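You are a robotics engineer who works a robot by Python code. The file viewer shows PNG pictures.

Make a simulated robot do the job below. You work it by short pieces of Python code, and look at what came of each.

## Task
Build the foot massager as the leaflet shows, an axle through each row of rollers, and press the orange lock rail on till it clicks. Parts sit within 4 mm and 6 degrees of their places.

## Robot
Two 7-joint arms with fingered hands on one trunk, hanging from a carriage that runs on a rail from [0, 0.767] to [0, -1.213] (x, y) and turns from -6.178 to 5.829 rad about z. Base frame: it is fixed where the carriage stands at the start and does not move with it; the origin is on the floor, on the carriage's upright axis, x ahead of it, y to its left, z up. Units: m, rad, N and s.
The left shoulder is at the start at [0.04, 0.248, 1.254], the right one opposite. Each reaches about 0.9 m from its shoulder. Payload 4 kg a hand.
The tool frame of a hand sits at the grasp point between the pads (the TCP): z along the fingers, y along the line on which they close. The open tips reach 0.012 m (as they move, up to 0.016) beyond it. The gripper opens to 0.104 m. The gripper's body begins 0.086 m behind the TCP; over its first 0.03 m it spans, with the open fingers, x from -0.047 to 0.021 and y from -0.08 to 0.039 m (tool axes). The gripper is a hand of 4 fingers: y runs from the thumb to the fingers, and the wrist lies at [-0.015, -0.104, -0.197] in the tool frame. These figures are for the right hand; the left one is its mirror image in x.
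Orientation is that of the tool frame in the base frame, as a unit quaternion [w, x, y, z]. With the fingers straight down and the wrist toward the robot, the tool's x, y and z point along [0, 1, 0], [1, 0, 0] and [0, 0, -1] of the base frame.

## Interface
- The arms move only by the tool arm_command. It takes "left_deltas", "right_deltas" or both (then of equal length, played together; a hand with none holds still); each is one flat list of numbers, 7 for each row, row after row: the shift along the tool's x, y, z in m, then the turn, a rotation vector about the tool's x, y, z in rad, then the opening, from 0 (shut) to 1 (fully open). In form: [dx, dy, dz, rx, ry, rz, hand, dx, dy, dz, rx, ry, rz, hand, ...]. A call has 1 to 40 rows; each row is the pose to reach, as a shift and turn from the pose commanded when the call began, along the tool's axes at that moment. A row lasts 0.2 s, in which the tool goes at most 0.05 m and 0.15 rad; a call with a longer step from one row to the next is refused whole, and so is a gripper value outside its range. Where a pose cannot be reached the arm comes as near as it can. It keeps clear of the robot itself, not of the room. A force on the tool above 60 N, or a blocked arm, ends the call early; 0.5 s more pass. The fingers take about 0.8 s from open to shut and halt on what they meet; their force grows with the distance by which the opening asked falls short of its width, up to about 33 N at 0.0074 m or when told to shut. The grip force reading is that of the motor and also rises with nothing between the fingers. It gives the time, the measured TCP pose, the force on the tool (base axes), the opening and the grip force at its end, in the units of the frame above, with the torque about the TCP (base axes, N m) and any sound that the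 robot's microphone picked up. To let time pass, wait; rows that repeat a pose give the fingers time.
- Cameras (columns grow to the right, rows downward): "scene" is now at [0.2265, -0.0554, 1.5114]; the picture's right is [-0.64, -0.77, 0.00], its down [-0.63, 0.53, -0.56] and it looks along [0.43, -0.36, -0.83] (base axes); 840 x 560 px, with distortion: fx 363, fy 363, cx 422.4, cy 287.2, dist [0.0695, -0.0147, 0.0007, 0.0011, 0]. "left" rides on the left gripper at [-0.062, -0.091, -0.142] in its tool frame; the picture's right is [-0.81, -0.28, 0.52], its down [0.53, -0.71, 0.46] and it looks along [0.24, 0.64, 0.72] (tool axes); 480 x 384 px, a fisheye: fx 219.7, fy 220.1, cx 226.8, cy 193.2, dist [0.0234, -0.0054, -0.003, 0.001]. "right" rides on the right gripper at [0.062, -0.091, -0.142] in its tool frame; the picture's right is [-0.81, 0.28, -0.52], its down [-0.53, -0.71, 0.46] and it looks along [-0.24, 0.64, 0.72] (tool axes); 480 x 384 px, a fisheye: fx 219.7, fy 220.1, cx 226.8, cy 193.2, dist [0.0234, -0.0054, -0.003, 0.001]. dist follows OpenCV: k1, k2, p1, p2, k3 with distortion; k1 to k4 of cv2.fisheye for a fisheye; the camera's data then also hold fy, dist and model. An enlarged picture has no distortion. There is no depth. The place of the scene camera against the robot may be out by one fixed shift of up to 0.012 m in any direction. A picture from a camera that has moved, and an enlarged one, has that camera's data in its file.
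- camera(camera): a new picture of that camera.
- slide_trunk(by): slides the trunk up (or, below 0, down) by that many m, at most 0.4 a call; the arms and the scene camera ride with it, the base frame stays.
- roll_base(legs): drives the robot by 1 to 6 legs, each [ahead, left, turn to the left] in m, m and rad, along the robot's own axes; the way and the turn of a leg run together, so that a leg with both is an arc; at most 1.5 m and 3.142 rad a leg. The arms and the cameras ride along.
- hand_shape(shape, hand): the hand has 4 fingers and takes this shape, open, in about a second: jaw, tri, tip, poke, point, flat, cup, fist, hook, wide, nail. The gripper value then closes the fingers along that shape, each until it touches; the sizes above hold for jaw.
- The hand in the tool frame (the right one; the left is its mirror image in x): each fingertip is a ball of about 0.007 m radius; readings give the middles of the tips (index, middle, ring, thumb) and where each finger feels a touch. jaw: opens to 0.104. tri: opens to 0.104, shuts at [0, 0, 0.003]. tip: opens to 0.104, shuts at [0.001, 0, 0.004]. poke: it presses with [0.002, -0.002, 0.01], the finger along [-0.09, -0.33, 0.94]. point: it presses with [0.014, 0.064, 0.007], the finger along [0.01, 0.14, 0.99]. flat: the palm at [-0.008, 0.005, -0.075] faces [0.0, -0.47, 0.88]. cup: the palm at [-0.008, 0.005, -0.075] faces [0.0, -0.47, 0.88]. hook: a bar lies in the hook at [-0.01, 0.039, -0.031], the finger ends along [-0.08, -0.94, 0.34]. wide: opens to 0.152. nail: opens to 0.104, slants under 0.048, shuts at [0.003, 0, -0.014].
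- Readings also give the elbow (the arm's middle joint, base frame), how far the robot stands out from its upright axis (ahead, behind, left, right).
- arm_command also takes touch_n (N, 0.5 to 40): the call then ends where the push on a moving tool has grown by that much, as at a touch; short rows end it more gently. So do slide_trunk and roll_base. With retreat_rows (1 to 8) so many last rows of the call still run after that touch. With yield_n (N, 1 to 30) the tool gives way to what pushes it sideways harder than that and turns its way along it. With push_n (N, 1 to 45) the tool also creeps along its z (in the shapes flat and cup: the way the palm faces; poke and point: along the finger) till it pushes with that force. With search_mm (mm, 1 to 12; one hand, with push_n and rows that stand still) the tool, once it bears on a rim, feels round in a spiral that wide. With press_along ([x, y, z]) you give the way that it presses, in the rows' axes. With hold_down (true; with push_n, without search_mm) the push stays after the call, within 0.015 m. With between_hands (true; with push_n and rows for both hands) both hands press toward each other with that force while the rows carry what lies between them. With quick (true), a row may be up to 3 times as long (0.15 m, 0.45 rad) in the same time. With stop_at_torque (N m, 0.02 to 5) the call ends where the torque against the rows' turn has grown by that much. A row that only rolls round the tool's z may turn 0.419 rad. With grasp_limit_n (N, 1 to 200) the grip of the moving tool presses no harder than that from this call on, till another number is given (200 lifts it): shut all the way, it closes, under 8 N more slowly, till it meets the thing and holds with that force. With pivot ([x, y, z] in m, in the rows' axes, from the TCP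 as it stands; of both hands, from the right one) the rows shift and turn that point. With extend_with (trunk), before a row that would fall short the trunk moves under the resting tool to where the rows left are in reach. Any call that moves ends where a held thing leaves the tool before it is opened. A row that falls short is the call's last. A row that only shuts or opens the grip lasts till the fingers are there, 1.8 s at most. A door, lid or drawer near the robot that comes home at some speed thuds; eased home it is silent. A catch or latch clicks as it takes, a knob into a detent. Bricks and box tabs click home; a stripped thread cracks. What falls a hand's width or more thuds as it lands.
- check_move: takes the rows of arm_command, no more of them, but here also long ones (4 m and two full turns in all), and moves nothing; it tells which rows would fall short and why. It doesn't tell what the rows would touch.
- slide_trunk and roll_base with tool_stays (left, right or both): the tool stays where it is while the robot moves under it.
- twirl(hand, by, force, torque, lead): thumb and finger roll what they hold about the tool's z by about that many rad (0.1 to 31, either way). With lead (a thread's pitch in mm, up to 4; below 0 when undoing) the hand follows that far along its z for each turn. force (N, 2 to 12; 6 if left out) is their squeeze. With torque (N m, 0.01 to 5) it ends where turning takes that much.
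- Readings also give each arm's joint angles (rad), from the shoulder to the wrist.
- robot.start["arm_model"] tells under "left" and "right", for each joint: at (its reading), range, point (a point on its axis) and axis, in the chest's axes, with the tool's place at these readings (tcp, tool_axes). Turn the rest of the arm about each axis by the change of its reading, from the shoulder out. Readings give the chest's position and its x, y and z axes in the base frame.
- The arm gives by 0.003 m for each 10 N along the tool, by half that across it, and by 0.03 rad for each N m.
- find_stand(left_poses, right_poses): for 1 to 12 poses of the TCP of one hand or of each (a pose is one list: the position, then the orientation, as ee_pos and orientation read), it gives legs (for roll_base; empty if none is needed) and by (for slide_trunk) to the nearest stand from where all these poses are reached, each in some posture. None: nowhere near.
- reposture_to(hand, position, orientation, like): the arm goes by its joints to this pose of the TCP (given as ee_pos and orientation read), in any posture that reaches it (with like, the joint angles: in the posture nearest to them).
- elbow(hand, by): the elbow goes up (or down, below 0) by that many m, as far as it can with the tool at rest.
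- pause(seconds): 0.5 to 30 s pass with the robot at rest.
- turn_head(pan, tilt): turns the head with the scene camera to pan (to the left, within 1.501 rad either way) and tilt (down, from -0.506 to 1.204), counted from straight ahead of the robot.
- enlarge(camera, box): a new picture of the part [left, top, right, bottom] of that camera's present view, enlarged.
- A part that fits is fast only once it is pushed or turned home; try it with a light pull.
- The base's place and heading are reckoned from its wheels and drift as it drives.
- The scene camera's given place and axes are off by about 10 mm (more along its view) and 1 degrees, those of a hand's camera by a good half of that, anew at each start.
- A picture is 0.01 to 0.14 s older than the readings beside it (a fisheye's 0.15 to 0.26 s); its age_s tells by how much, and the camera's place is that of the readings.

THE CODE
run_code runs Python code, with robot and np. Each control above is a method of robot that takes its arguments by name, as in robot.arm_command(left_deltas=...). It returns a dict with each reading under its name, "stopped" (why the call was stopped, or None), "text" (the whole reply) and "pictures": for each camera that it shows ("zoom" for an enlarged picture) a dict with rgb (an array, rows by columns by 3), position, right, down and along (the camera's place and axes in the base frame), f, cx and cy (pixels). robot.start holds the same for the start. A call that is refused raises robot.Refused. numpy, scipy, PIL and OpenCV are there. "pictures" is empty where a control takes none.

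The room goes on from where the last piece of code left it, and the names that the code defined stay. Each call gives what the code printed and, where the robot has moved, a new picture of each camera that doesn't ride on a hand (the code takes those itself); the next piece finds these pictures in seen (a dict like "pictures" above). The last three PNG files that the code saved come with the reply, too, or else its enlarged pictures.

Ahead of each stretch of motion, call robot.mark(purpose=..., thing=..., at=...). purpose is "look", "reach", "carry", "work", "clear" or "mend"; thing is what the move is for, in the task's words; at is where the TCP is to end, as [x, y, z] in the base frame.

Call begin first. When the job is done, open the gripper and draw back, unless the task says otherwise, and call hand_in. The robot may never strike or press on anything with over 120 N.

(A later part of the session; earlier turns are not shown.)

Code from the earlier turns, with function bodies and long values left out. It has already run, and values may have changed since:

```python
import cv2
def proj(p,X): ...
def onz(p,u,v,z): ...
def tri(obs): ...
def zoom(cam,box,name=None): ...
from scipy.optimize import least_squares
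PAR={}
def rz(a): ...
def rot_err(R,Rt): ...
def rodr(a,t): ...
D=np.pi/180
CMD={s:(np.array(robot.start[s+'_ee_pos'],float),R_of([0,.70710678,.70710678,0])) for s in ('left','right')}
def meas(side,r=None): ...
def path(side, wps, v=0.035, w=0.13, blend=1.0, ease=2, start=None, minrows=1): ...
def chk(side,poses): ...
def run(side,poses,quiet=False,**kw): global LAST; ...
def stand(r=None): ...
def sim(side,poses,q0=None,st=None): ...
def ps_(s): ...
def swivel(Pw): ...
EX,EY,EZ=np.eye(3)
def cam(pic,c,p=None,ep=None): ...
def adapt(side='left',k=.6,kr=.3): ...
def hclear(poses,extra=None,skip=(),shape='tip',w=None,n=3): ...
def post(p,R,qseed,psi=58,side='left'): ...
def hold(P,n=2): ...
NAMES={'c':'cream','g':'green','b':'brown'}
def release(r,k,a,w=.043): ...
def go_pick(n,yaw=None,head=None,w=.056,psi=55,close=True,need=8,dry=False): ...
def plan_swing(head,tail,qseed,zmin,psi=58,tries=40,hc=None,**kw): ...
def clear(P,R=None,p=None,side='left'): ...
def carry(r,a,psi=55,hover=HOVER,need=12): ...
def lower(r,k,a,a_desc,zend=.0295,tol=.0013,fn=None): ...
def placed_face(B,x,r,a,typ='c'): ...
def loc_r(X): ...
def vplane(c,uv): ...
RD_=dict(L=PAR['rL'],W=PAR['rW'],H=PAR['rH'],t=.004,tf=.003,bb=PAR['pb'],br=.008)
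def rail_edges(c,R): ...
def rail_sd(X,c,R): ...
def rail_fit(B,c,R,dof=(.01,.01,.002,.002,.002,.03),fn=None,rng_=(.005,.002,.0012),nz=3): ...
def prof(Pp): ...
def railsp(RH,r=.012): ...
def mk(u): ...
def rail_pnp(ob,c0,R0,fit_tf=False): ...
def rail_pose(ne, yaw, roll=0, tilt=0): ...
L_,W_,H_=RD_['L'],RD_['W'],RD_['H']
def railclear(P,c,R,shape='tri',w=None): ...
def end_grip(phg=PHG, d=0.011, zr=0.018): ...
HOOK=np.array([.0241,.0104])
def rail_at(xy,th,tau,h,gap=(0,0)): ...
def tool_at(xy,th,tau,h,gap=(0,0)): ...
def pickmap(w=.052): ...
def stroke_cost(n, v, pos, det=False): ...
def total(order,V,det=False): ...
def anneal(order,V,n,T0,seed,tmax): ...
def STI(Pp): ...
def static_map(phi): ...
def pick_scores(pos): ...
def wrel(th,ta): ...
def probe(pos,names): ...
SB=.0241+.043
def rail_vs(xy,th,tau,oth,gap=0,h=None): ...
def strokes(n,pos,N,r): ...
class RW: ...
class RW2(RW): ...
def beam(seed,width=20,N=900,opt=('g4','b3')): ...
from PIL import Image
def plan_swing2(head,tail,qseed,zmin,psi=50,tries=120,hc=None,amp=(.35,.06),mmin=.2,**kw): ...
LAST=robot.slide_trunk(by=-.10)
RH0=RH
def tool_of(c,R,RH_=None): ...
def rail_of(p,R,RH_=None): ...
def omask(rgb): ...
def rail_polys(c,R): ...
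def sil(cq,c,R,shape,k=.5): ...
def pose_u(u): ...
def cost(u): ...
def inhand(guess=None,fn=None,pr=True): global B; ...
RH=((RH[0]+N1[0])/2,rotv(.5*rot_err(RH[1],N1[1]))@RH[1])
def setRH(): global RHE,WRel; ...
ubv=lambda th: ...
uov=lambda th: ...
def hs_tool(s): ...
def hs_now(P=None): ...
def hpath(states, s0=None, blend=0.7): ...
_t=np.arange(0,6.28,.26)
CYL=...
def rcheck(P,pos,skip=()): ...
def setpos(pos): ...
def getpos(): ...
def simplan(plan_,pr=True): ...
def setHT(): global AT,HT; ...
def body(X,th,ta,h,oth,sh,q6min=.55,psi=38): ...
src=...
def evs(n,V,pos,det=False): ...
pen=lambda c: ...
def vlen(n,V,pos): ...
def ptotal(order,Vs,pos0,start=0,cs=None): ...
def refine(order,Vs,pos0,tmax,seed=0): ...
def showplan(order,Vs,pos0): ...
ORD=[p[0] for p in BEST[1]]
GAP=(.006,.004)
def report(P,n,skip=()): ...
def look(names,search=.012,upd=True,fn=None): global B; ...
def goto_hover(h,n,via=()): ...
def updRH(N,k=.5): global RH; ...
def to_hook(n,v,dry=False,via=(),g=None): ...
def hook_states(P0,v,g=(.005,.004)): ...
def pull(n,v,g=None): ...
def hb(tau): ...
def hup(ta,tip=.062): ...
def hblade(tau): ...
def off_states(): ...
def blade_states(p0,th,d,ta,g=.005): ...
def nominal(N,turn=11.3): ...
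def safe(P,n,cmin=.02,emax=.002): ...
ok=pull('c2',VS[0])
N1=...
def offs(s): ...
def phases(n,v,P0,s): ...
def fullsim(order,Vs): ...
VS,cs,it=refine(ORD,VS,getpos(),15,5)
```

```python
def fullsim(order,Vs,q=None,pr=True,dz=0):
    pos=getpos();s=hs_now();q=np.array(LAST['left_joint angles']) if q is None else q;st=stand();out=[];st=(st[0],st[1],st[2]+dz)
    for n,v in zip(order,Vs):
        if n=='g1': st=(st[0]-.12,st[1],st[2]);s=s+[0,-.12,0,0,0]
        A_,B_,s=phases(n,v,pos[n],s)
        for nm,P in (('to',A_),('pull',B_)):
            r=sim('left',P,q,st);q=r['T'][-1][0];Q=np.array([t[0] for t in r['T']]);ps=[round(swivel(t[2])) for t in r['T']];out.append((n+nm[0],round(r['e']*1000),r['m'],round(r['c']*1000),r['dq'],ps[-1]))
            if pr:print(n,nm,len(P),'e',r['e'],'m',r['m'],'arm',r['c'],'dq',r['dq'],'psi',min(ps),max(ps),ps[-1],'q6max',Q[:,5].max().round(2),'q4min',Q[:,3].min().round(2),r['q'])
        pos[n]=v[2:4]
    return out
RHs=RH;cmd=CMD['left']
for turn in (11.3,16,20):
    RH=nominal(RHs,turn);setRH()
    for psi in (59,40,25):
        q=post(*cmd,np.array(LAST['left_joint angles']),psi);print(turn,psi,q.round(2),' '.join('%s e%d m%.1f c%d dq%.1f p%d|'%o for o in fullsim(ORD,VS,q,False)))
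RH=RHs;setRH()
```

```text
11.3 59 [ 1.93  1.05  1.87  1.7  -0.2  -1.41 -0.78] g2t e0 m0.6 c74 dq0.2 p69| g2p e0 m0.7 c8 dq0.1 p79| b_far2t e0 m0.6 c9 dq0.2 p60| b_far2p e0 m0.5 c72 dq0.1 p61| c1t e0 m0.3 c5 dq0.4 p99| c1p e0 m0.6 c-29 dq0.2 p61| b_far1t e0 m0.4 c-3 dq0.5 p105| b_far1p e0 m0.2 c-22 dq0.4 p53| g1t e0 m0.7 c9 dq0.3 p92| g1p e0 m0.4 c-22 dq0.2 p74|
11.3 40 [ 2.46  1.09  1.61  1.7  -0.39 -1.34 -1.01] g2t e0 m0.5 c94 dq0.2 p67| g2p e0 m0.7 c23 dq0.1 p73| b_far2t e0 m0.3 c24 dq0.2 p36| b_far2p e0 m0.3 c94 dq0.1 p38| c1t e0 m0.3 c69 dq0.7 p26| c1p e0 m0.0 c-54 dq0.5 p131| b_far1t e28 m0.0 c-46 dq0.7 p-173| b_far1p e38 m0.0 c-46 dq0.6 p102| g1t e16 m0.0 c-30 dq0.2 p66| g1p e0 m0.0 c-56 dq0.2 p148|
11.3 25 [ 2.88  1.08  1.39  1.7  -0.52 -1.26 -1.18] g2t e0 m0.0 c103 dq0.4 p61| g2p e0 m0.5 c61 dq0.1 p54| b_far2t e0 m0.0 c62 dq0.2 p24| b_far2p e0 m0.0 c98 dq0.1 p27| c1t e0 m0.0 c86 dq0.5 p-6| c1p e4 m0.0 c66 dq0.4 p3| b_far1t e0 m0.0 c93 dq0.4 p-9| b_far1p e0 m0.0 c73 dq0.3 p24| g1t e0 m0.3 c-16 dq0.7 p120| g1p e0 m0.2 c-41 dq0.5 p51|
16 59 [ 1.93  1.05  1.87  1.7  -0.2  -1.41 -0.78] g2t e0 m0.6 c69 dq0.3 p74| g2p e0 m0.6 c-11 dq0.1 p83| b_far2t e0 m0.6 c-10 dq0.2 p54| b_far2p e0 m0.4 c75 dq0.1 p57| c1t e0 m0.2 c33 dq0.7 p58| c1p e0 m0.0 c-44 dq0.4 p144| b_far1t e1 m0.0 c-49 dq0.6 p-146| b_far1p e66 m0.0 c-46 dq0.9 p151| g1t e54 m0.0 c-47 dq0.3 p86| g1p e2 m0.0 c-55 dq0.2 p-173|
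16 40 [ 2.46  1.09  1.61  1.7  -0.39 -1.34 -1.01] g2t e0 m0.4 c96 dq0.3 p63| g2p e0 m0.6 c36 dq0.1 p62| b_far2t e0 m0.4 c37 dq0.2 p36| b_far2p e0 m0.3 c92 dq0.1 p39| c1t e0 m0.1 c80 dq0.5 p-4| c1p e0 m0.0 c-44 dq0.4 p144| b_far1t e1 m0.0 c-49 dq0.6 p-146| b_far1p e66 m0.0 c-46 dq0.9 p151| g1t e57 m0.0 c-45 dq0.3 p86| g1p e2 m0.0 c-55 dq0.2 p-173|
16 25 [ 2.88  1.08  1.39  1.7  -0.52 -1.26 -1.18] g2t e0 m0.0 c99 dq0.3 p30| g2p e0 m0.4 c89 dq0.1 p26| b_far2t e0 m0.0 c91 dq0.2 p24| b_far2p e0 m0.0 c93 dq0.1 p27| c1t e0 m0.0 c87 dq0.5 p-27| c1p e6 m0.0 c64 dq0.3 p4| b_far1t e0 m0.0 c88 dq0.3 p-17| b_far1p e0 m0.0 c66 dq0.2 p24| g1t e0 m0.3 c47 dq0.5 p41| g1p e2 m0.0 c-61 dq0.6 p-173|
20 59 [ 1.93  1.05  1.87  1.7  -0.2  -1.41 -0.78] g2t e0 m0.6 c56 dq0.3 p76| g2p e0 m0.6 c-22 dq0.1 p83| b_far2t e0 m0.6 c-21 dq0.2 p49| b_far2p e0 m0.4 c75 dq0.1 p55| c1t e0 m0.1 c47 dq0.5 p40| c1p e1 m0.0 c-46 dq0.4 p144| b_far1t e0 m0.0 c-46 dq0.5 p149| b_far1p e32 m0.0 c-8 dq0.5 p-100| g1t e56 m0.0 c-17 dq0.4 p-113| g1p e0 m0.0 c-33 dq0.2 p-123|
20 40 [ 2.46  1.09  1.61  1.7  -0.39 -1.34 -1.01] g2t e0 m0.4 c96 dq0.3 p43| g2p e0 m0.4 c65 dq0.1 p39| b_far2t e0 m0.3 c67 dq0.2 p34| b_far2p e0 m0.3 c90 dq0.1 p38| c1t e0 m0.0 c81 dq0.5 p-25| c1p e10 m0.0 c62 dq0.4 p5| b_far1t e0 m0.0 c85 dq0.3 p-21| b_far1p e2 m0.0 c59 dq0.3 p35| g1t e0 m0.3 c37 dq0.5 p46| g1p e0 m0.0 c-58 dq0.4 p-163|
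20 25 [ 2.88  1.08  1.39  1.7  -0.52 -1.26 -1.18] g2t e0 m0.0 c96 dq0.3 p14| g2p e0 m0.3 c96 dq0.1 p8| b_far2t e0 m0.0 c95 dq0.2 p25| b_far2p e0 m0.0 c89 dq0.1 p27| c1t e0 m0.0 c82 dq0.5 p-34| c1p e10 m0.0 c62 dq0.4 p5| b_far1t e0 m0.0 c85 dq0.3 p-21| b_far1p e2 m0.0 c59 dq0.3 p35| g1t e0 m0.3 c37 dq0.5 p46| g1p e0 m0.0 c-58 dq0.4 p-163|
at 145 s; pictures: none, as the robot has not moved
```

```python
RHO=0
def rail_at(xy,th,tau,h,gap=(0,0)):
    R0=rz((180-th)*D);R1=R0@rodr(EY,-tau*D);R=R1@rodr(EX,RHO*D);Bb=np.array([xy[0],xy[1],PAR['zt']+h])-R0@np.array([HOOK[0]+gap[0],HOOK[1]+gap[1],0])
    return Bb+R1@[0,-W_,0]-R@np.array([-RD_['bb'],-W_,0]),R
def hs_now(P=None):
    c,R=rail_of(*(P or CMD['left']));th=180-np.degrees(np.arctan2(R[1,0],R[0,0]));ta=np.degrees(np.arcsin(R[2,0]));Bb=c+R@[-RD_['bb'],-W_,0];Bb[:2]+=W_*uov(th)
    return np.array([*(Bb[:2]+HOOK[0]*ubv(th)+HOOK[1]*uov(th)),th,ta,Bb[2]-PAR['zt']])
s_now=hs_now()
def fullsim(order,Vs,q=None,pr=True,s=None):
    pos=getpos();s=hs_now() if s is None else s;q=np.array(LAST['left_joint angles']) if q is None else q;st=stand();out=[]
    for n,v in zip(order,Vs):
        if n=='g1': st=(st[0]-.12,st[1],st[2]);s=s+[0,-.12,0,0,0]
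        A_,B_,s=phases(n,v,pos[n],s)
        for nm,P in (('to',A_),('pull',B_)):
            r=sim('left',P,q,st);q=r['T'][-1][0];Q=np.array([t[0] for t in r['T']]);ps=[round(swivel(t[2])) for t in r['T']];out.append((n+nm[0],round(r['e']*1000),r['m'],round(r['c']*1000),r['dq'],ps[-1]))
            if pr:print(n,nm,len(P),'e',r['e'],'m',r['m'],'arm',r['c'],'dq',r['dq'],'psi',min(ps),max(ps),ps[-1],'q6max',Q[:,5].max().round(2),'q4min',Q[:,3].min().round(2),r['q'])
        pos[n]=v[2:4]
    return out
for turn,RHO in ((11.3,4),(11.3,8),(11.3,12),(11.3,16),(6,0),(6,5),(6,10),(2,0),(2,5)):
    RH=nominal(RHs,turn);setRH()
    print(turn,RHO,' '.join('%s e%d m%.1f c%d dq%.1f p%d|'%o for o in fullsim(ORD,VS,None,False,s_now)))
RH=RHs;RHO=0;setRH()
```

```text
11.3 4 g2t e0 m0.6 c75 dq0.2 p65| g2p e0 m0.7 c20 dq0.1 p76| b_far2t e0 m0.6 c21 dq0.2 p62| b_far2p e0 m0.5 c72 dq0.1 p62| c1t e0 m0.3 c23 dq0.3 p84| c1p e0 m0.6 c-14 dq0.2 p68| b_far1t e0 m0.3 c22 dq0.2 p83| b_far1p e0 m0.2 c-10 dq0.3 p51| g1t e0 m0.7 c23 dq0.2 p81| g1p e0 m0.4 c-11 dq0.2 p70|
11.3 8 g2t e0 m0.7 c76 dq0.2 p59| g2p e0 m0.7 c33 dq0.1 p73| b_far2t e0 m0.7 c34 dq0.2 p64| b_far2p e0 m0.5 c70 dq0.1 p63| c1t e0 m0.3 c39 dq0.2 p69| c1p e0 m0.4 c4 dq0.2 p73| b_far1t e0 m0.2 c31 dq0.2 p69| b_far1p e0 m0.3 c7 dq0.2 p59| g1t e0 m0.6 c41 dq0.2 p64| g1p e0 m0.3 c4 dq0.2 p80|
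11.3 12 g2t e0 m0.7 c78 dq0.2 p52| g2p e0 m0.7 c47 dq0.1 p69| b_far2t e0 m0.6 c48 dq0.2 p67| b_far2p e0 m0.5 c68 dq0.1 p65| c1t e0 m0.4 c55 dq0.2 p50| c1p e0 m0.1 c22 dq0.2 p78| b_far1t e0 m0.2 c23 dq0.2 p51| b_far1p e0 m0.3 c25 dq0.2 p76| g1t e0 m0.4 c59 dq0.3 p32| g1p e0 m0.0 c-32 dq0.2 p100|
11.3 16 g2t e0 m0.7 c79 dq0.2 p43| g2p e0 m0.6 c61 dq0.1 p65| b_far2t e0 m0.6 c55 dq0.2 p72| b_far2p e0 m0.5 c62 dq0.1 p68| c1t e0 m0.3 c63 dq0.3 p22| c1p e0 m0.0 c33 dq0.3 p72| b_far1t e0 m0.3 c44 dq0.2 p42| b_far1p e0 m0.2 c37 dq0.2 p61| g1t e0 m0.4 c60 dq0.2 p28| g1p e0 m0.0 c19 dq0.2 p76|
6 0 g2t e0 m0.7 c73 dq0.2 p60| g2p e0 m0.7 c33 dq0.1 p74| b_far2t e0 m0.6 c34 dq0.2 p67| b_far2p e0 m0.5 c66 dq0.1 p66| c1t e0 m0.3 c39 dq0.2 p69| c1p e0 m0.4 c4 dq0.2 p74| b_far1t e0 m0.2 c28 dq0.2 p70| b_far1p e0 m0.3 c6 dq0.2 p63| g1t e0 m0.6 c42 dq0.2 p64| g1p e0 m0.3 c6 dq0.2 p84|
6 5 g2t e0 m0.7 c75 dq0.2 p51| g2p e0 m0.7 c51 dq0.1 p69| b_far2t e0 m0.6 c52 dq0.2 p71| b_far2p e0 m0.5 c62 dq0.1 p69| c1t e0 m0.4 c61 dq0.2 p45| c1p e0 m0.1 c17 dq0.2 p81| b_far1t e0 m0.2 c10 dq0.2 p45| b_far1p e0 m0.2 c14 dq0.2 p87| g1t e0 m0.4 c27 dq0.5 p14| g1p e0 m0.0 c-43 dq0.3 p104|
6 10 g2t e0 m0.7 c77 dq0.2 p37| g2p e0 m0.6 c69 dq0.1 p64| b_far2t e0 m0.5 c42 dq0.2 p78| b_far2p e0 m0.5 c51 dq0.1 p74| c1t e0 m0.2 c51 dq0.5 p3| c1p e0 m0.0 c36 dq0.3 p69| b_far1t e0 m0.5 c54 dq0.2 p40| b_far1p e0 m0.2 c41 dq0.2 p55| g1t e0 m0.5 c61 dq0.3 p29| g1p e0 m0.0 c22 dq0.2 p74|
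2 0 g2t e0 m0.7 c72 dq0.2 p49| g2p e0 m0.7 c55 dq0.1 p68| b_far2t e0 m0.6 c49 dq0.2 p75| b_far2p e0 m0.5 c56 dq0.1 p71| c1t e0 m0.4 c56 dq0.2 p41| c1p e0 m0.1 c14 dq0.2 p84| b_far1t e0 m0.3 c0 dq0.2 p39| b_far1p e0 m0.2 c-9 dq0.2 p96| g1t e0 m0.8 c-5 dq0.8 p108| g1p e0 m0.0 c-14 dq0.7 p20|
2 5 g2t e0 m0.7 c74 dq0.3 p33| g2p e0 m0.6 c75 dq0.1 p62| b_far2t e0 m0.5 c34 dq0.2 p83| b_far2p e0 m0.5 c42 dq0.1 p77| c1t e0 m0.1 c43 dq0.6 p-4| c1p e0 m0.0 c35 dq0.3 p67| b_far1t e0 m0.6 c62 dq0.2 p43| b_far1p e0 m0.2 c40 dq0.2 p48| g1t e0 m0.5 c58 dq0.2 p36| g1p e0 m0.0 c21 dq0.2 p68|
at 145 s; pictures: none, as the robot has not moved
```

```python
RHO=11;setRH();setHT()
exec(src.replace(".008+q6*.05,",""))
VS,cs,it=refine(ORD,VS,getpos(),20,6);showplan(ORD,VS,getpos());o_=fullsim(ORD,VS)
ok=to_hook('g2',VS[0])
if ok: look(['g2','g1','c1','g4'],upd=False,fn='z');N1=inhand()
```

```text
g2 [ 1.098 -0.316  1.03  -0.347] [22. 22. 22. 22. 22. 22. 55.] 63 18 {}
b_far2 [ 1.159 -0.231  1.043 -0.19 ] [52. 55. 55. 18. 18. 18. 46.] 77 16 {}
c1 [ 1.142 -0.278  1.026 -0.286] [25. 25. 25. 14. 19. 20. 42.] 27 14 {}
b_far1 [ 1.238 -0.252  1.086 -0.242] [24. 37. 38. 15. 15. 23. 33.] 77 14 {}
g1 [ 1.254 -0.338  1.084 -0.341] [20. 31. 31. 16. 18. 21. 70.] 0 13 {}
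[('c2', 15, -90.0, 33), ('c1', 10, -55.0, 33), ('g3', 29, -75.0, 33), ('g6', 19, 25.0, 33), ('g5', 6, -95.0, 45), ('g4', 11, -90.0, 33), ('g2', 13, -40.0, 33), ('g1', 17, -40.0, 33), ('b3', 50, -100.0, 33), ('b_far2', 33, -40.0, 33), ('b_far1', 38, -25.0, 33), ('b4', 17, -60.0, 45)]
g2 to 30 e 0.0003 m 0.69 arm 0.078 dq 0.25 psi 51 68 51 q6max 0.1 q4min 0.61 [ 2.05  0.68  1.83  1.27 -0.57  0.1  -0.07]
g2 pull 15 e 0.0002 m 0.66 arm 0.045 dq 0.08 psi 52 69 69 q6max 0.1 q4min 1.24 [ 1.75  0.26  1.88  1.72 -0.4  -0.04  0.14]
b_far2 to 32 e 0.0003 m 0.63 arm 0.046 dq 0.21 psi 59 75 70 q6max -0.01 q4min 0.64 [ 1.77  1.35  1.74  0.64 -0.65 -0.61  0.1 ]
b_far2 pull 16 e 0.0002 m 0.46 arm 0.063 dq 0.14 psi 48 68 68 q6max -0.49 q4min 0.54 [ 1.8   1.12  1.79  1.42 -0.36 -1.1  -0.36]
c1 to 23 e 0.0002 m 0.4 arm 0.046 dq 0.25 psi 44 73 58 q6max 0.17 q4min 0.53 [ 1.67  1.15  2.05  0.56 -0.33  0.17 -0.16]
c1 pull 20 e 0.0002 m 0.25 arm 0.011 dq 0.21 psi 59 78 78 q6max 0.23 q4min 0.38 [ 1.62  0.33  1.84  1.85 -0.25 -0.33  0.07]
b_far1 to 30 e 0.0002 m 0.38 arm 0.025 dq 0.23 psi 53 78 54 q6max 0.16 q4min 0.56 [ 1.77  1.16  2.02  0.61 -0.41  0.16 -0.16]
b_far1 pull 20 e 0.0003 m 0.29 arm 0.02 dq 0.19 psi 55 81 81 q6max 0.19 q4min 0.47 [ 1.6   0.73  1.76  1.55 -0.42 -0.65  0.06]
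g1 to 12 e 0.0003 m 0.42 arm 0.044 dq 0.25 psi 30 81 30 q6max 0.32 q4min 0.55 [ 2.07  1.25  2.14  0.55 -1.05  0.32  0.09]
g1 pull 20 e 0.0002 m 0.0 arm -0.001 dq 0.21 psi 29 93 93 q6max 0.35 q4min 0.4 [ 1.39  0.62  1.78  1.64 -0.41 -0.6   0.32]
42 rows; rail [(1, 'table'), (3, 'c2'), (23, 'g4')] hand (75, 'g3') {'e': np.float64(0.0003), 'm': 0.6, 'c': 0.075, 'q': array([ 2.05,  0.68,  1.83,  1.27, -0.57,  0.1 , -0.07]), 'el': array([ 0.48, -0.3 ,  1.12]), 'dq': 0.25} psi 51 every row is in reach
at 145 s; pictures: scene
```

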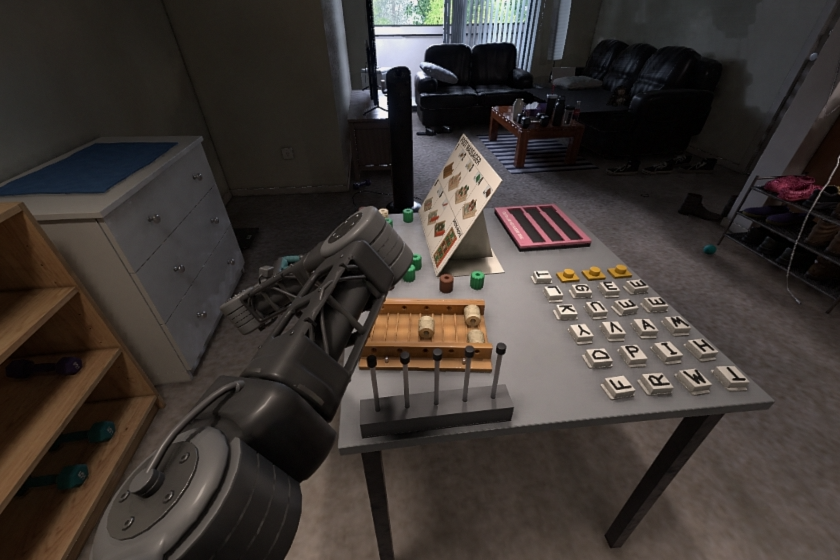

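```python
def rho_now(): c,R=rail_of(*CMD['left']);return np.degrees(np.arctan2(R[2,1],R[2,2]))
def hpath(states,s0=None,blend=.7,nkeep=None):
    global RHO
    prev=hs_now() if s0 is None else np.array(s0);wp=[];rt=RHO;r0=rho_now() if (s0 is None and nkeep) else rt
    for i,(s,v) in enumerate(states):
        s=np.array(s,float);n=max(1,int(np.ceil(max(abs(s[2]-prev[2]),abs(s[3]-prev[3]))/4)))
        for k in range(1,n+1):
            RHO=rt if not nkeep or i>nkeep else (r0 if i<nkeep else r0+(rt-r0)*k/n);wp.append((*hs_tool(prev+(s-prev)*k/n),0.,v/.035))
        prev=s
    RHO=rt;return path('left',wp,w=.11,blend=blend,start=None if s0 is None else (*hs_tool(s0),0.))
def to_hook(n,v,dry=False,via=(),g=None,cmin=.02):
    S=off_states()+list(via);P0=getpos()[n];pos=getpos()
    if v[11]>0:
        h,T=blade_states(P0,v[10],v[11],v[12],.006);h[4]+=.003;S+=[(h,.035)]+T;P0=P0+v[11]*uov(v[10])
    h,_=hook_states(P0,v,g or GAP);h[4]+=.003;S+=[(h,.03)];P=hpath(S,nkeep=3)
    r=sim('left',P);rc_=rcheck(P[4:],pos,(n,));hc_=hclear(P,shape='tri',w=.01,n=1)[0][:2];t=chk('left',P).split('\n')[0]
    print(len(P),'rows; rail',rc_,'hand',hc_,ps_(r),'psi',round(swivel(r['T'][-1][2])),t)
    if dry or r['c']<cmin or r['e']>.002 or rc_[0][0]<3 or hc_[0]<8 or 'every' not in t: return False
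    robot.mark(purpose='work' if v[11]>0 else 'reach',thing=f'far {NAMES[n[0]]} roller (with the rail as a hook)',at=P[-1][0].tolist());ok=run('left',hold(P,1));setpos({n:P0});adapt(k=.4,kr=.4);return ok
ok=to_hook('g2',VS[0])
if ok: look(['g2','g1','c1','g4'],upd=False,fn='z');N1=inhand()
```

```text
30 rows; rail [(20, 'table'), (21, 'c2'), (23, 'c1')] hand (74, 'g3') {'e': np.float64(0.0003), 'm': 0.6, 'c': 0.074, 'q': array([ 2.05,  0.68,  1.83,  1.27, -0.57,  0.1 , -0.07]), 'el': array([ 0.48, -0.3 ,  1.12]), 'dq': 0.24} psi 51 every row is in reach
t151.4 stop=None pos=[ 1.0184 -0.2123  0.9291] err=[-0.1  0.2  0.3] rerr=[-0.2  0.2  0.1] F=[-0.1, -0.7, -1.3] w=0.0003 g=33.1 q=[2.063, 0.688, 1.833, 1.267, -0.606, 0.105, -0.045] el=[0.4855, -0.3033, 1.1257] chest=[-0.0005, -0.0666, 1.0208]
    ['left_touch: [[-0.0078, -0.0015, 0.0025], [0.0095, -0.0021, 0.0017], -, [-0.0005, -0.0076, 0.0018]]', "left joints allow a turn about the tool's z of: [2.269, -4.538]"]
g2 [-0.2  8.3] 0.059 6.5 ok | g1 [ 4.6 -0.5] 0.054 6.5 ok | c1 [ 4.7 -0.1] 0.049 6.5 ok | g4 [2.3 1.1] 0.059 6.5 ok | 
rail shift [-0.4 -0.6  0.7] turn [-0.45 -0.2  -0.07] sd [0.6 0.2 0.5] 405 0.11
turn in hand since grasp [ 0.5 18.9  1.9] tip foot [ 1.2167 -0.2993  0.0364] tips [[123.0, -15.0, 24.0], [122.0, -15.0, 8.0], [123.0, -1.0, 17.0]]
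at 151 s; pictures: scene, z.png
```

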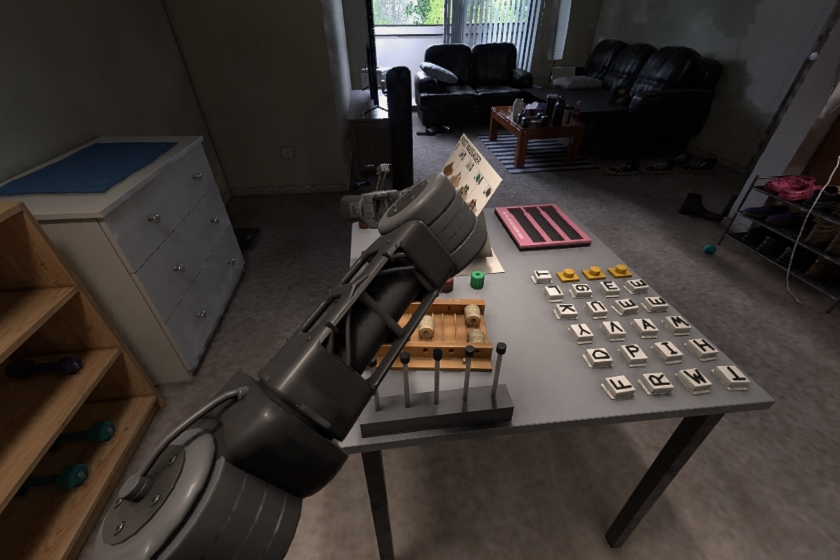

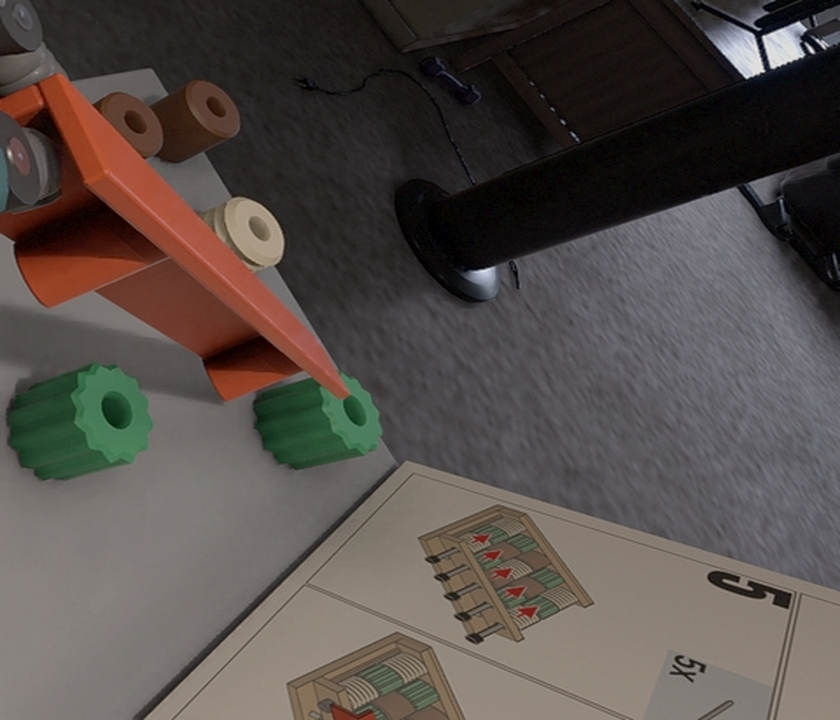

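```python
TURN=11.3
def turn_of(N): return rot_err(RH0[1],N[1])[1]/D
def hs_tool(s):
    c,R=rail_at(s[:2],s[2],s[3],s[4]);return tool_of(c,R,nominal(RH,s[5]) if len(s)>5 else RH)
_hs5=hs_now
def hs6(turn,P=None):
    global RH
    sv=RH;RH=nominal(sv,turn);s=_hs5(P);RH=sv;return np.r_[s,turn]
def hpath6(states,s0,blend=.7,start=False):
    prev=np.array(s0);wp=[]
    for s,v in states:
        s=np.array(s,float);n=max(1,int(np.ceil(np.abs(s-prev)[[2,3,5]].max()/4)))
        for k in range(1,n+1):wp.append((*hs_tool(prev+(s-prev)*k/n),0.,v/.035))
        prev=s
    return path('left',wp,w=.11,blend=blend,start=(*hs_tool(np.array(s0)),0.) if start else None)
def pull_states(P0,v,turn,g):
    V,E,TH,TA=v[:2],v[2:4],v[4:7],v[7:10];o=-(g[0]*ubv(TH[0])+g[1]*uov(TH[0]));d=turn-TURN;ta=TA[0]+d+.5
    return [([*(P0+o),TH[0],ta,max(.05,hb(ta)+.012),turn+.5],.014),([*(P0+o),TH[0],ta,hb(ta),turn+.5],.012),([*(P0+o*.9),TH[0],TA[0],hb(TA[0]),TURN],.010),([*P0,TH[0],TA[0],hb(TA[0]),TURN],.008),([*V,TH[1],TA[1],hb(TA[1]),TURN],.02),([*E,TH[2],TA[2],hb(TA[2]),TURN],.02)]
def scheck(states,s0,n):
    # rail clearance along the planned rail poses themselves
    prev=np.array(s0);PP=[]
    for s,v in states:
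        s=np.array(s,float)
        for t in np.linspace(0,1,7)[1:]:u=prev+(s-prev)*t;PP.append((*tool_of(*rail_at(u[:2],u[2],u[3],u[4])),0))
        prev=s
    return rcheck(PP,getpos(),(n,) if n else ())
def pull(n,v,N,g=None,dry=False,cmin=.02):
    t=turn_of(N);s0=hs6(t);T=pull_states(getpos()[n],v,t,g or GAP);P=hpath6(T,s0);r=sim('left',P);rc_=[x for x in scheck(T,s0,n) if x[1]!='table'];r0=scheck(T[:3],s0,None);hc_=hclear(P,shape='tri',w=.01,n=1)[0][:2];tx=chk('left',P).split('\n')[0]
    print(s0.round(3),len(P),'rows; rail',rc_,'descent',r0,'hand',hc_,ps_(r),'psi',round(swivel(r['T'][-1][2])),tx)
    if dry or r['c']<cmin or r['e']>.002 or rc_[0][0]<2 or hc_[0]<8 or 'every' not in tx:return False
    robot.mark(purpose='work',thing=f'draw the far {NAMES[n[0]]} roller into reach',at=P[-1][0].tolist());ok=run('left',hold(P,1))
    s=hs_now(meas('left'));print('nest at',s.round(4));setpos({n:s[:2]});return ok
updRH(nominal(N1),.7);setpos({'g2':getpos()['g2']+[-.001,.0083],'g1':getpos()['g1']+[.002,0],'c1':getpos()['c1']+[.002,0],'b_far1':getpos()['b_far1']+[.002,0],'b_far2':getpos()['b_far2']+[.002,0]});VS[0][11]=0
VS,cs,it=refine(ORD,VS,getpos(),15,7);showplan(ORD,VS,getpos())
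ok=pull('g2',VS[0],N1,g=(.007,.004))
if ok: look(['g2','g1','c1','g4','c2'],upd=False,fn='z');N1=inhand()
```

```text
g2 [ 1.098 -0.316  1.038 -0.342] [22. 22. 22. 22. 22. 22. 55.] 0 16 {}
b_far2 [ 1.164 -0.233  1.045 -0.186] [52. 56. 56. 18. 18. 18. 45.] 78 17 {}
c1 [ 1.144 -0.28   1.031 -0.287] [24. 24. 25. 14. 17. 19. 41.] 29 15 {'ang': 8.7, 'rail': 8.5, 'reach': 8.8}
b_far1 [ 1.233 -0.253  1.087 -0.231] [23. 40. 39. 14. 15. 24. 33.] 78 14 {}
g1 [ 1.254 -0.338  1.087 -0.339] [20. 31. 31. 15. 19. 22. 67.] 0 11 {'reach': 8.7}
[('c2', 15, -90.0, 33), ('c1', 11, -55.0, 33), ('g3', 29, -75.0, 33), ('g6', 19, 25.0, 33), ('g5', 6, -95.0, 45), ('g4', 15, -95.0, 33), ('g2', 14, -25.0, 33), ('g1', 19, -45.0, 33), ('b3', 50, -100.0, 33), ('b_far2', 28, -50.0, 33), ('b_far1', 37, -25.0, 33), ('b4', 17, -60.0, 45)]
[ 1.141 -0.292 22.745 29.579  0.064 18.888] 15 rows; rail [(13, 'g1'), (25, 'g4')] descent [(0, 'table'), (4, 'g2'), (13, 'g1')] hand (53, 'b3') {'e': np.float64(0.0002), 'm': 0.66, 'c': 0.046, 'q': array([ 1.74,  0.29,  1.88,  1.7 , -0.43, -0.06,  0.17]), 'el': array([ 0.38, -0.4 ,  1.06]), 'dq': 0.07} psi 70 every row is in reach
t154.7 stop=None pos=[ 0.9026 -0.258   0.8633] err=[ 1.   1.5 -1. ] rerr=[ 0.2  0.  -0.3] F=[-0.6, -0.4, 0.7] w=0.0001 g=32.7 q=[1.731, 0.297, 1.876, 1.703, -0.412, -0.068, 0.15] el=[0.3819, -0.3949, 1.0592] chest=[-0.0006, -0.0668, 1.0207]
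    ['left_touch: [[-0.0087, -0.002, 0.0028], [0.0095, -0.0023, 0.0032], -, [0.0, -0.0064, 0.0023]]', "left joints allow a turn about the tool's z of: [2.618, -1.396]"]
nest at [ 1.03870e+00 -3.41300e-01  2.20197e+01  2.20869e+01  2.07000e-02]
g2 [ 1.6 -1. ] 0.052 6.5 ok | g1 [-3.4 -2.5] 0.059 6.5 ok | c1 [-3.5 -2.5] 0.046 6.5 ok | g4 [-2.8 -0.8] 0.059 6.5 ok | c2 [-9.5 -4.9] 0.012 6.5 WEAK | 
rail shift [-0.2 -1.2  0.9] turn [-1.21 -0.3  -0.24] sd [0.7 0.3 0.5] 339 0.1
turn in hand since grasp [ 0.4 11.1  2.4] tip foot [ 1.1183e+00 -3.4900e-01 -5.0000e-04] tips [[123.0, -14.0, 28.0], [123.0, -15.0, 9.0], [124.0, -1.0, 18.0]]
at 155 s; pictures: scene, z.png
```

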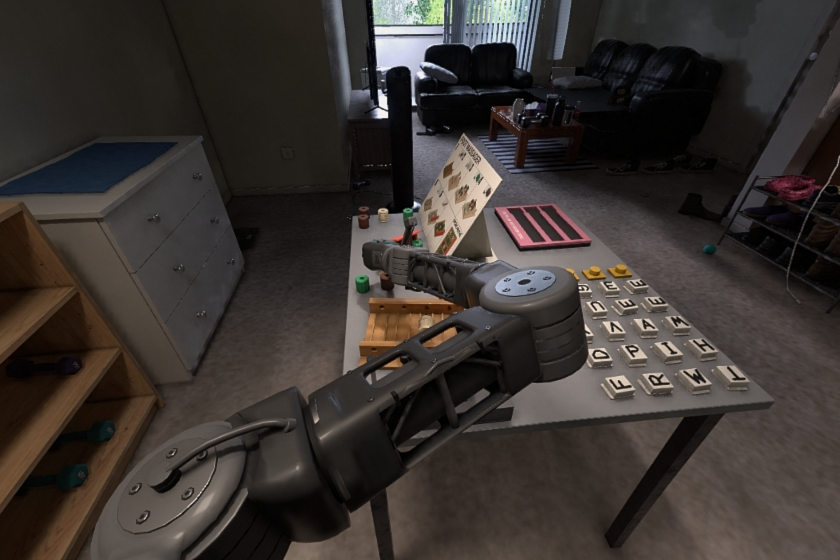

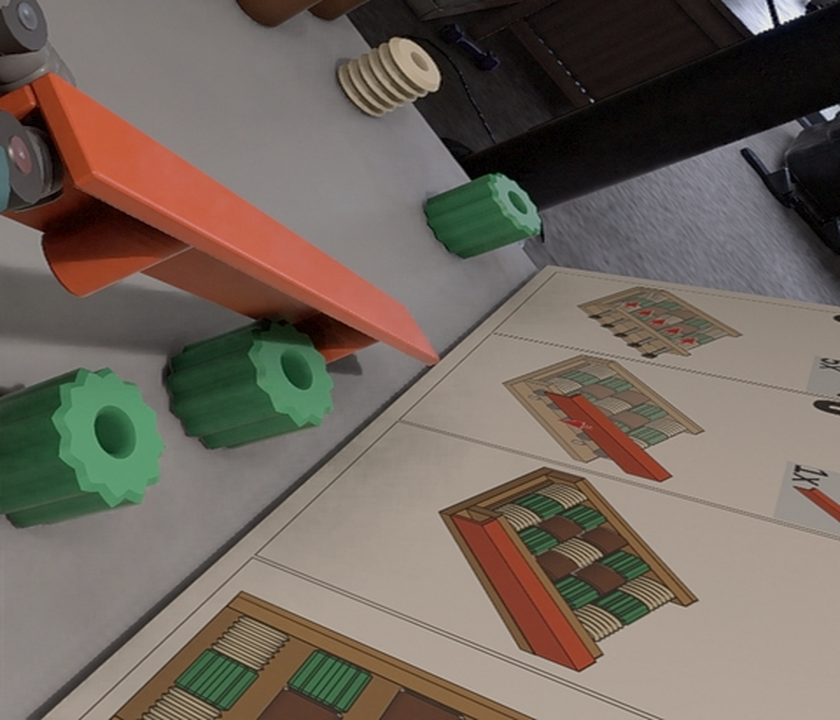

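```python
updRH(nominal(N1),.5);setpos({'g2':getpos()['g2']+[.003,0]});ORD.pop(0);VS.pop(0)
def offs6(s):
    o=-(.005*ubv(s[2])+.0035*uov(s[2]));return [([*(s[:2]+o*.8),s[2],s[3],s[4]+.001,s[5]],.005),([*(s[:2]+o*1.2),s[2],s[3],s[4]+.009,s[5]],.008),([*(s[:2]+o*1.5),s[2],s[3],hup(s[3],.056),s[5]],.014)]
def blade_hover(P0,v,dt=3.5): return [*(P0+SB*ubv(v[10])-.007*uov(v[10])),v[10],v[12]+dt,hup(v[12]+dt,.056),TURN+dt]
def go6(T,s0,n,purpose,dry=False,cmin=.02,skip0=0):
    P=hpath6(T,s0);r=sim('left',P);rc_=[x for x in scheck(T[skip0:],T[skip0-1][0] if skip0 else s0,n if purpose=='work' else None) if x[1]!='table'];hc_=hclear(P,shape='tri',w=.01,n=1)[0][:2];tx=chk('left',P).split('\n')[0]
    print(len(P),'rows; rail',rc_,'hand',hc_,ps_(r),'psi',round(swivel(r['T'][-1][2])),tx)
    if dry or r['c']<cmin or r['e']>.002 or rc_[0][0]<2 or hc_[0]<8 or 'every' not in tx:return False
    robot.mark(purpose=purpose,thing=f'far {NAMES[n[0]]} roller (with the rail as a hook)',at=P[-1][0].tolist());ok=run('left',hold(P,1));adapt(k=.4,kr=.4);return ok
def to_blade(n,v,N,dry=False,via=(),**kw):
    s0=hs6(turn_of(N));return go6(offs6(s0)+list(via)+[(blade_hover(getpos()[n],v),.032)],s0,n,'reach',dry,skip0=1,**kw)
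def blade_T(P0,v,t,g=.005):
    th=v[10];a=P0+SB*ubv(th);d=v[11];S=lambda u,tip,dt:[*(a+u*uov(th)),th,v[12]+t+dt-TURN,tip+.056*np.sin((v[12]+t+dt-TURN)*D),t+dt]
    P1=P0+d*uov(th);o=-(.008*ubv(v[4])+.004*uov(v[4]));dd=.8+d*18;ta=v[7]+t+dd+2-TURN
    return [(S(-g,.042,.2),.014),(S(-g,.024,.5),.012),(S(-g+.002,.017,.7),.007),(S(d,.016,dd),.015),(S(d-.004,.022,dd+.2),.007),(S(d-.006,.044,dd+.6),.014),([*(P1+o),v[4],ta,hup(ta,.046),t+dd+2],.03)],P1
def blade(n,v,N,dry=False,**kw):
    t=turn_of(N);T,P1=blade_T(getpos()[n],v,t);print('descent',scheck(T[:2],hs6(t),None));ok=go6(T,hs6(t),n,'work',dry,**kw)
    if ok:setpos({n:P1})
    return ok
VS,cs,it=refine(ORD,VS,getpos(),12,8);showplan(ORD,VS,getpos())
ok=to_blade('b_far2',VS[0],N1)
if ok: look(['b_far2','b_far1','c1','g1'],upd=False,fn='z');N1=inhand();print(hs6(turn_of(N1),meas('left')).round(4),np.round(blade_hover(getpos()['b_far2'],VS[0]),4))
```

```text
b_far2 [ 1.166 -0.233  1.049 -0.185] [51. 55. 55. 17. 18. 18. 45.] 77 18 {}
c1 [ 1.142 -0.281  1.034 -0.291] [24. 24. 24. 14. 18. 18. 41.] 28 14 {'rail': 8.3}
b_far1 [ 1.232 -0.252  1.089 -0.231] [23. 40. 40. 14. 16. 24. 33.] 76 14 {}
g1 [ 1.254 -0.338  1.089 -0.343] [20. 29. 29. 15. 21. 22. 68.] 0 11 {}
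[('c2', 15, -90.0, 33), ('c1', 10, -55.0, 33), ('g3', 29, -75.0, 33), ('g6', 19, 25.0, 33), ('g5', 6, -95.0, 45), ('g4', 13, -95.0, 33), ('g2', 14, -30.0, 33), ('g1', 15, -45.0, 33), ('b3', 50, -100.0, 33), ('b_far2', 26, -35.0, 33), ('b_far1', 27, -25.0, 33), ('b4', 17, -60.0, 45)]
17 rows; rail [(2, 'g2'), (17, 'b_far2')] hand (54, 'b3') {'e': np.float64(0.0002), 'm': 0.69, 'c': 0.048, 'q': array([ 1.85,  1.45,  1.59,  0.64, -0.64, -0.61,  0.16]), 'el': array([ 0.58, -0.1 ,  1.02]), 'dq': 0.22} psi 73 every row is in reach
t159.5 stop=None pos=[1.1018e+00 1.1000e-03 9.1740e-01] err=[ 1.2  0.3 -0.2] rerr=[-0.1 -0.1 -0.2] F=[0.9, 0.3, -0.6] w=0.0001 g=32.5 q=[1.843, 1.47, 1.599, 0.611, -0.641, -0.604, 0.162] el=[0.5744, -0.0948, 1.0216] chest=[-0.0007, -0.067, 1.0208]
    ['left_touch: [[-0.0093, -0.0006, 0.0035], [0.0093, -0.0023, 0.0017], -, [-0.0004, -0.0061, 0.002]]', "left joints allow a turn about the tool's z of: [0.698, -0.349]"]
b_far2 [ -1.4 -11.5] 0.007 6.2 WEAK | b_far1 [ 1.7 -0.5] 0.028 6.5 ok | c1 [ 1.3 -1. ] 0.046 6.5 ok | g1 [ 1.3 -1.3] 0.051 6.5 ok | 
rail shift [-1.  -0.2  0.4] turn [-0.26 -0.2  -0.39] sd [0.6 0.4 0.5] 396 0.18
turn in hand since grasp [ 1.5 20.   2. ] tip foot [ 1.2496 -0.166   0.035 ] tips [[124.0, -14.0, 29.0], [120.0, -15.0, 11.0], [123.0, -1.0, 19.0]]
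[ 1.1862 -0.1258 46.3523 26.5554  0.0608 20.0281] [ 1.1938 -0.1303 45.139  21.5     0.0765 14.8   ]
at 160 s; pictures: scene, z.png
```

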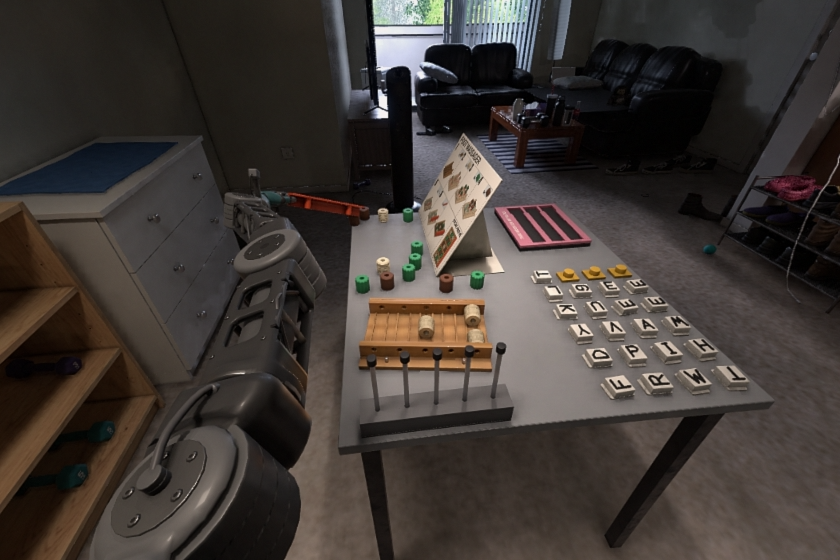

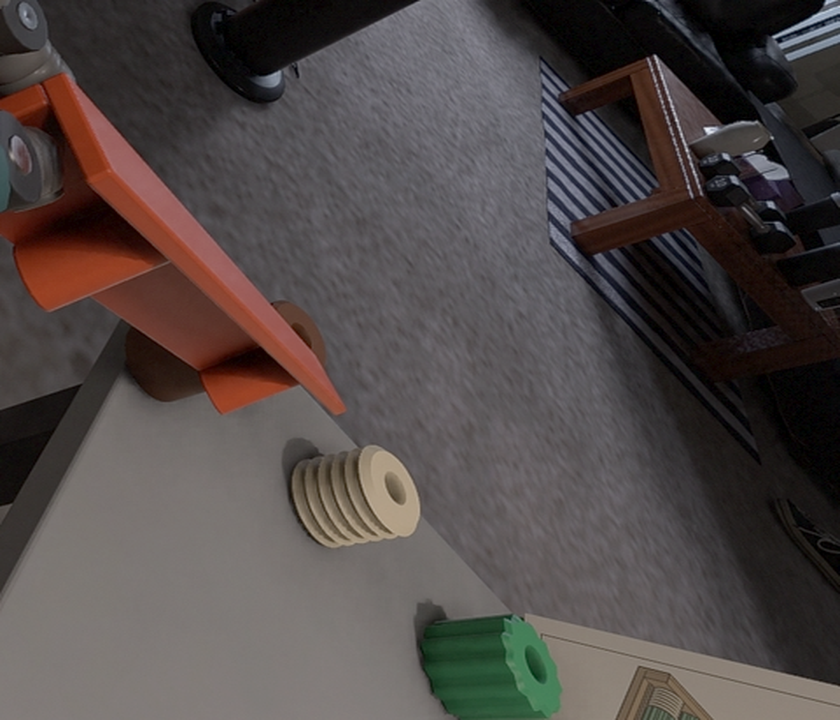

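```python
Zz=zoom('left',[235,252,290,295]);cq=cam(Zz,'left');im=cv2.resize((255*(Zz['rgb']/255.)**.55).astype(np.uint8),None,fx=2,fy=2)[...,::-1].copy()
for n in('b_far2','b_far1'):
    for z in(0,.039):
        for u,v in proj(cq,np.array([[PAR[n+'_x']+.018*np.cos(t),PAR[n+'_y']+.018*np.sin(t),PAR['zt']+z] for t in _t]))*2:cv2.circle(im,(int(u),int(v)),2,(0,255,0) if n=='b_far2' else (255,255,0),-1)
cv2.imwrite('z.png',im)
Zs=zoom('scene',[335,190,395,235]);Image.fromarray((255*(Zs['rgb']/255.)**.6).astype(np.uint8)).save('zs.png')
```

```text
at 160 s; pictures: z.png, zs.png
```

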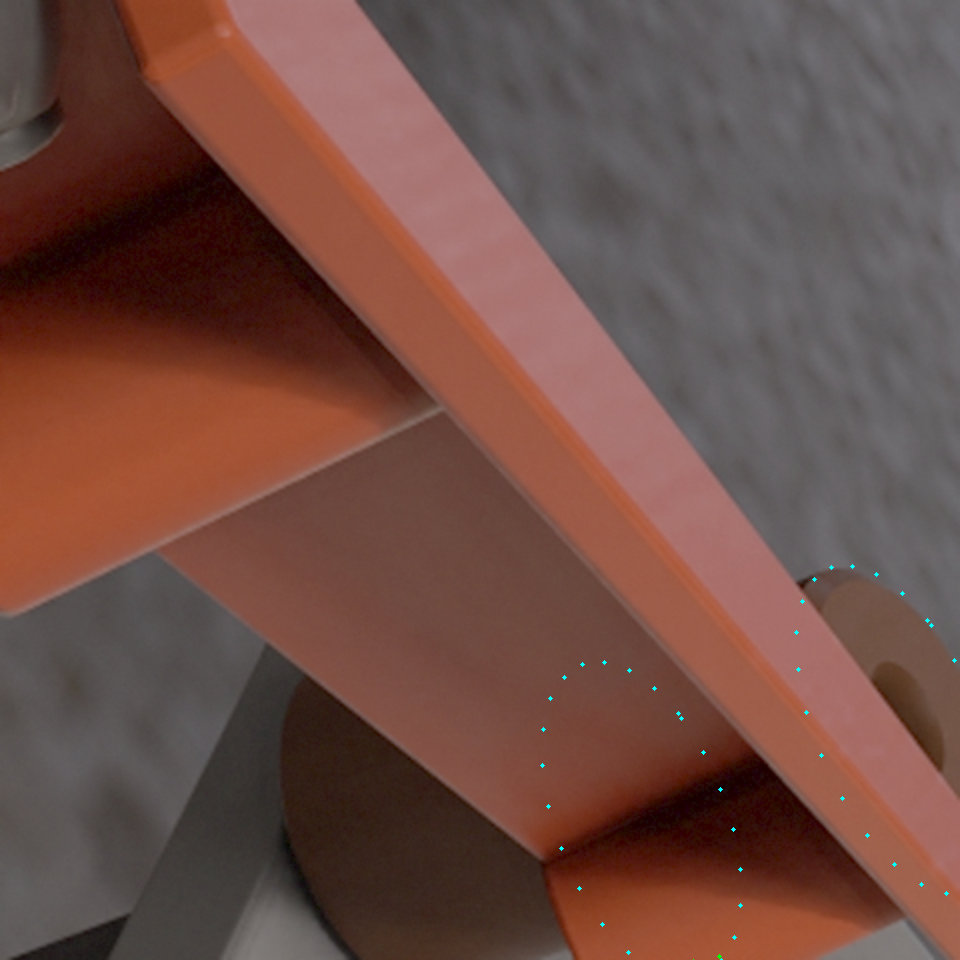

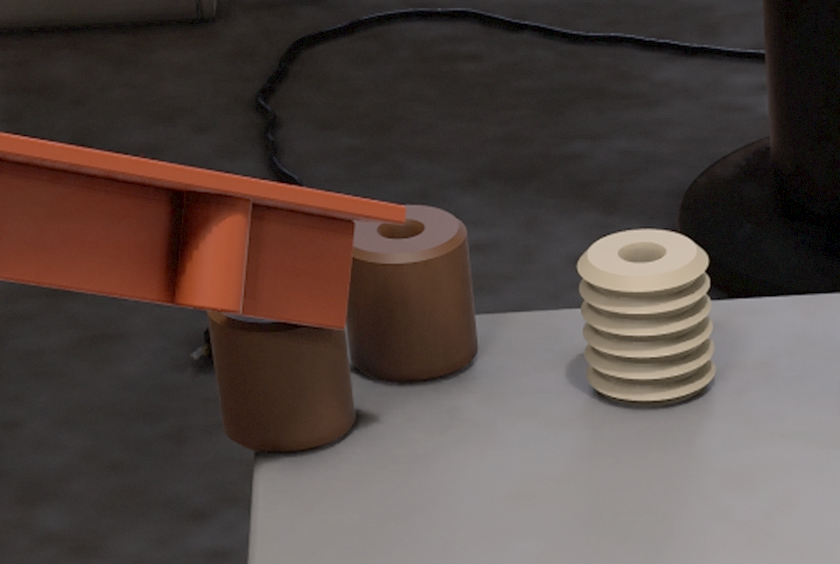

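```python
def cylpts(x,y,z,r=.018,n=40): t=np.linspace(0,6.283,n);return np.c_[x+r*np.cos(t),y+r*np.sin(t),np.full(n,PAR['zt']+z)]
Z2=zoom('left',[238,262,288,298]);cq=cam(Z2,'left');print(Z2['rgb'].shape)
im=cv2.resize((255*(Z2['rgb']/255.)**.5).astype(np.uint8),None,fx=2,fy=2,interpolation=cv2.INTER_CUBIC);Image.fromarray(im).save('z.png')
cs=cam(Zs,'scene0');print(Zs['rgb'].shape)
for nm,uv,z in (('bf1 bore',(400,229),.039),('c1 bore',(641,251),.039),('bf1 front foot',(415,381),.001),('bf2 front foot',(288,452),.001),('edge',(253,455),0),('edge',(248,560),0),('far edge',(520,313),0)):
    print(nm,onz(cs,*uv,PAR['zt']+z).round(4))
print(getpos()['b_far1'],getpos()['c1'],getpos()['b_far2'])
```

```text
(480, 480, 3)
(564, 840, 3)
bf1 bore [ 1.3078 -0.1806  0.7898]
c1 bore [ 1.2843 -0.2466  0.7898]
bf1 front foot [ 1.2904 -0.181   0.7518]
bf2 front foot [ 1.2516 -0.1465  0.7518]
edge [ 1.2531 -0.1369  0.7508]
edge [ 1.1929 -0.1373  0.7508]
far edge [ 1.3323 -0.211   0.7508]
[ 1.29982814 -0.18474294] [ 1.27611281 -0.2500638 ] [ 1.23618648 -0.18280226]
at 160 s; pictures: z.png
```

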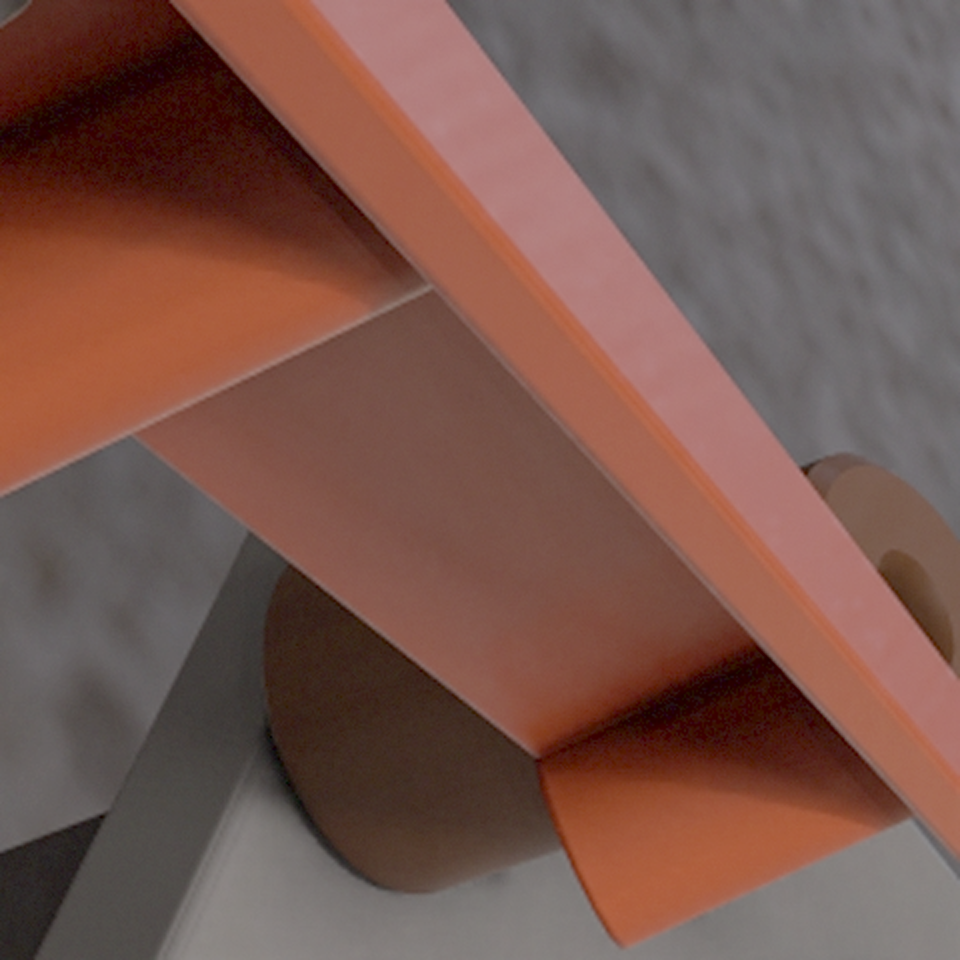

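```python
arc=np.array([onz(cq,u/2,v/2,PAR['zt']+.0015)[:2] for u,v in ((265,640),(270,725),(300,795),(345,858),(400,891),(285,575))])
r=least_squares(lambda c:np.linalg.norm(arc-c,axis=1)-.0178,[1.26,-.15]);print(r.x.round(4),(r.fun*1000).round(1))
print([onz(cq,u/2,v/2,PAR['zt']).round(4) for u,v in ((160,955),(232,790))])
X1=tri([(cq,(906/2,600/2))]) if False else None
print('bf1',onz(cq,912/2,608/2,PAR['zt']+.039).round(4))
c,R=rail_of(*meas('left'),N1);print('tip foot',c+R@[-L_,-W_,0],'rail to roller',rail_sd(np.array([*r.x,PAR['zt']])+CYL,c,R).min(),(np.array([*r.x,PAR['zt']+.039])-c)@R)
Z3=zoom('left',[215,285,275,345]);c3=cam(Z3,'left');Image.fromarray((255*(Z3['rgb']/255.)**.5).astype(np.uint8)).save('z.png')
Zs2=zoom('scene',[346,203,370,228]);Image.fromarray((255*(Zs2['rgb']/255.)**.55).astype(np.uint8)).save('zs.png')
```

```text
[ 1.2631 -0.1521] [-0.1  0.4 -0.1 -0.  -0.2 -0.2]
[array([ 1.2188, -0.1411,  0.7508]), array([ 1.2403, -0.1406,  0.7508])]
bf1 [ 1.3015 -0.1849  0.7898]
tip foot [ 1.24957971 -0.16602565  0.78585079] rail to roller 0.0007082047944034788 [-0.13102296 -0.0301811   0.00704509]
at 160 s; pictures: z.png, zs.png
```

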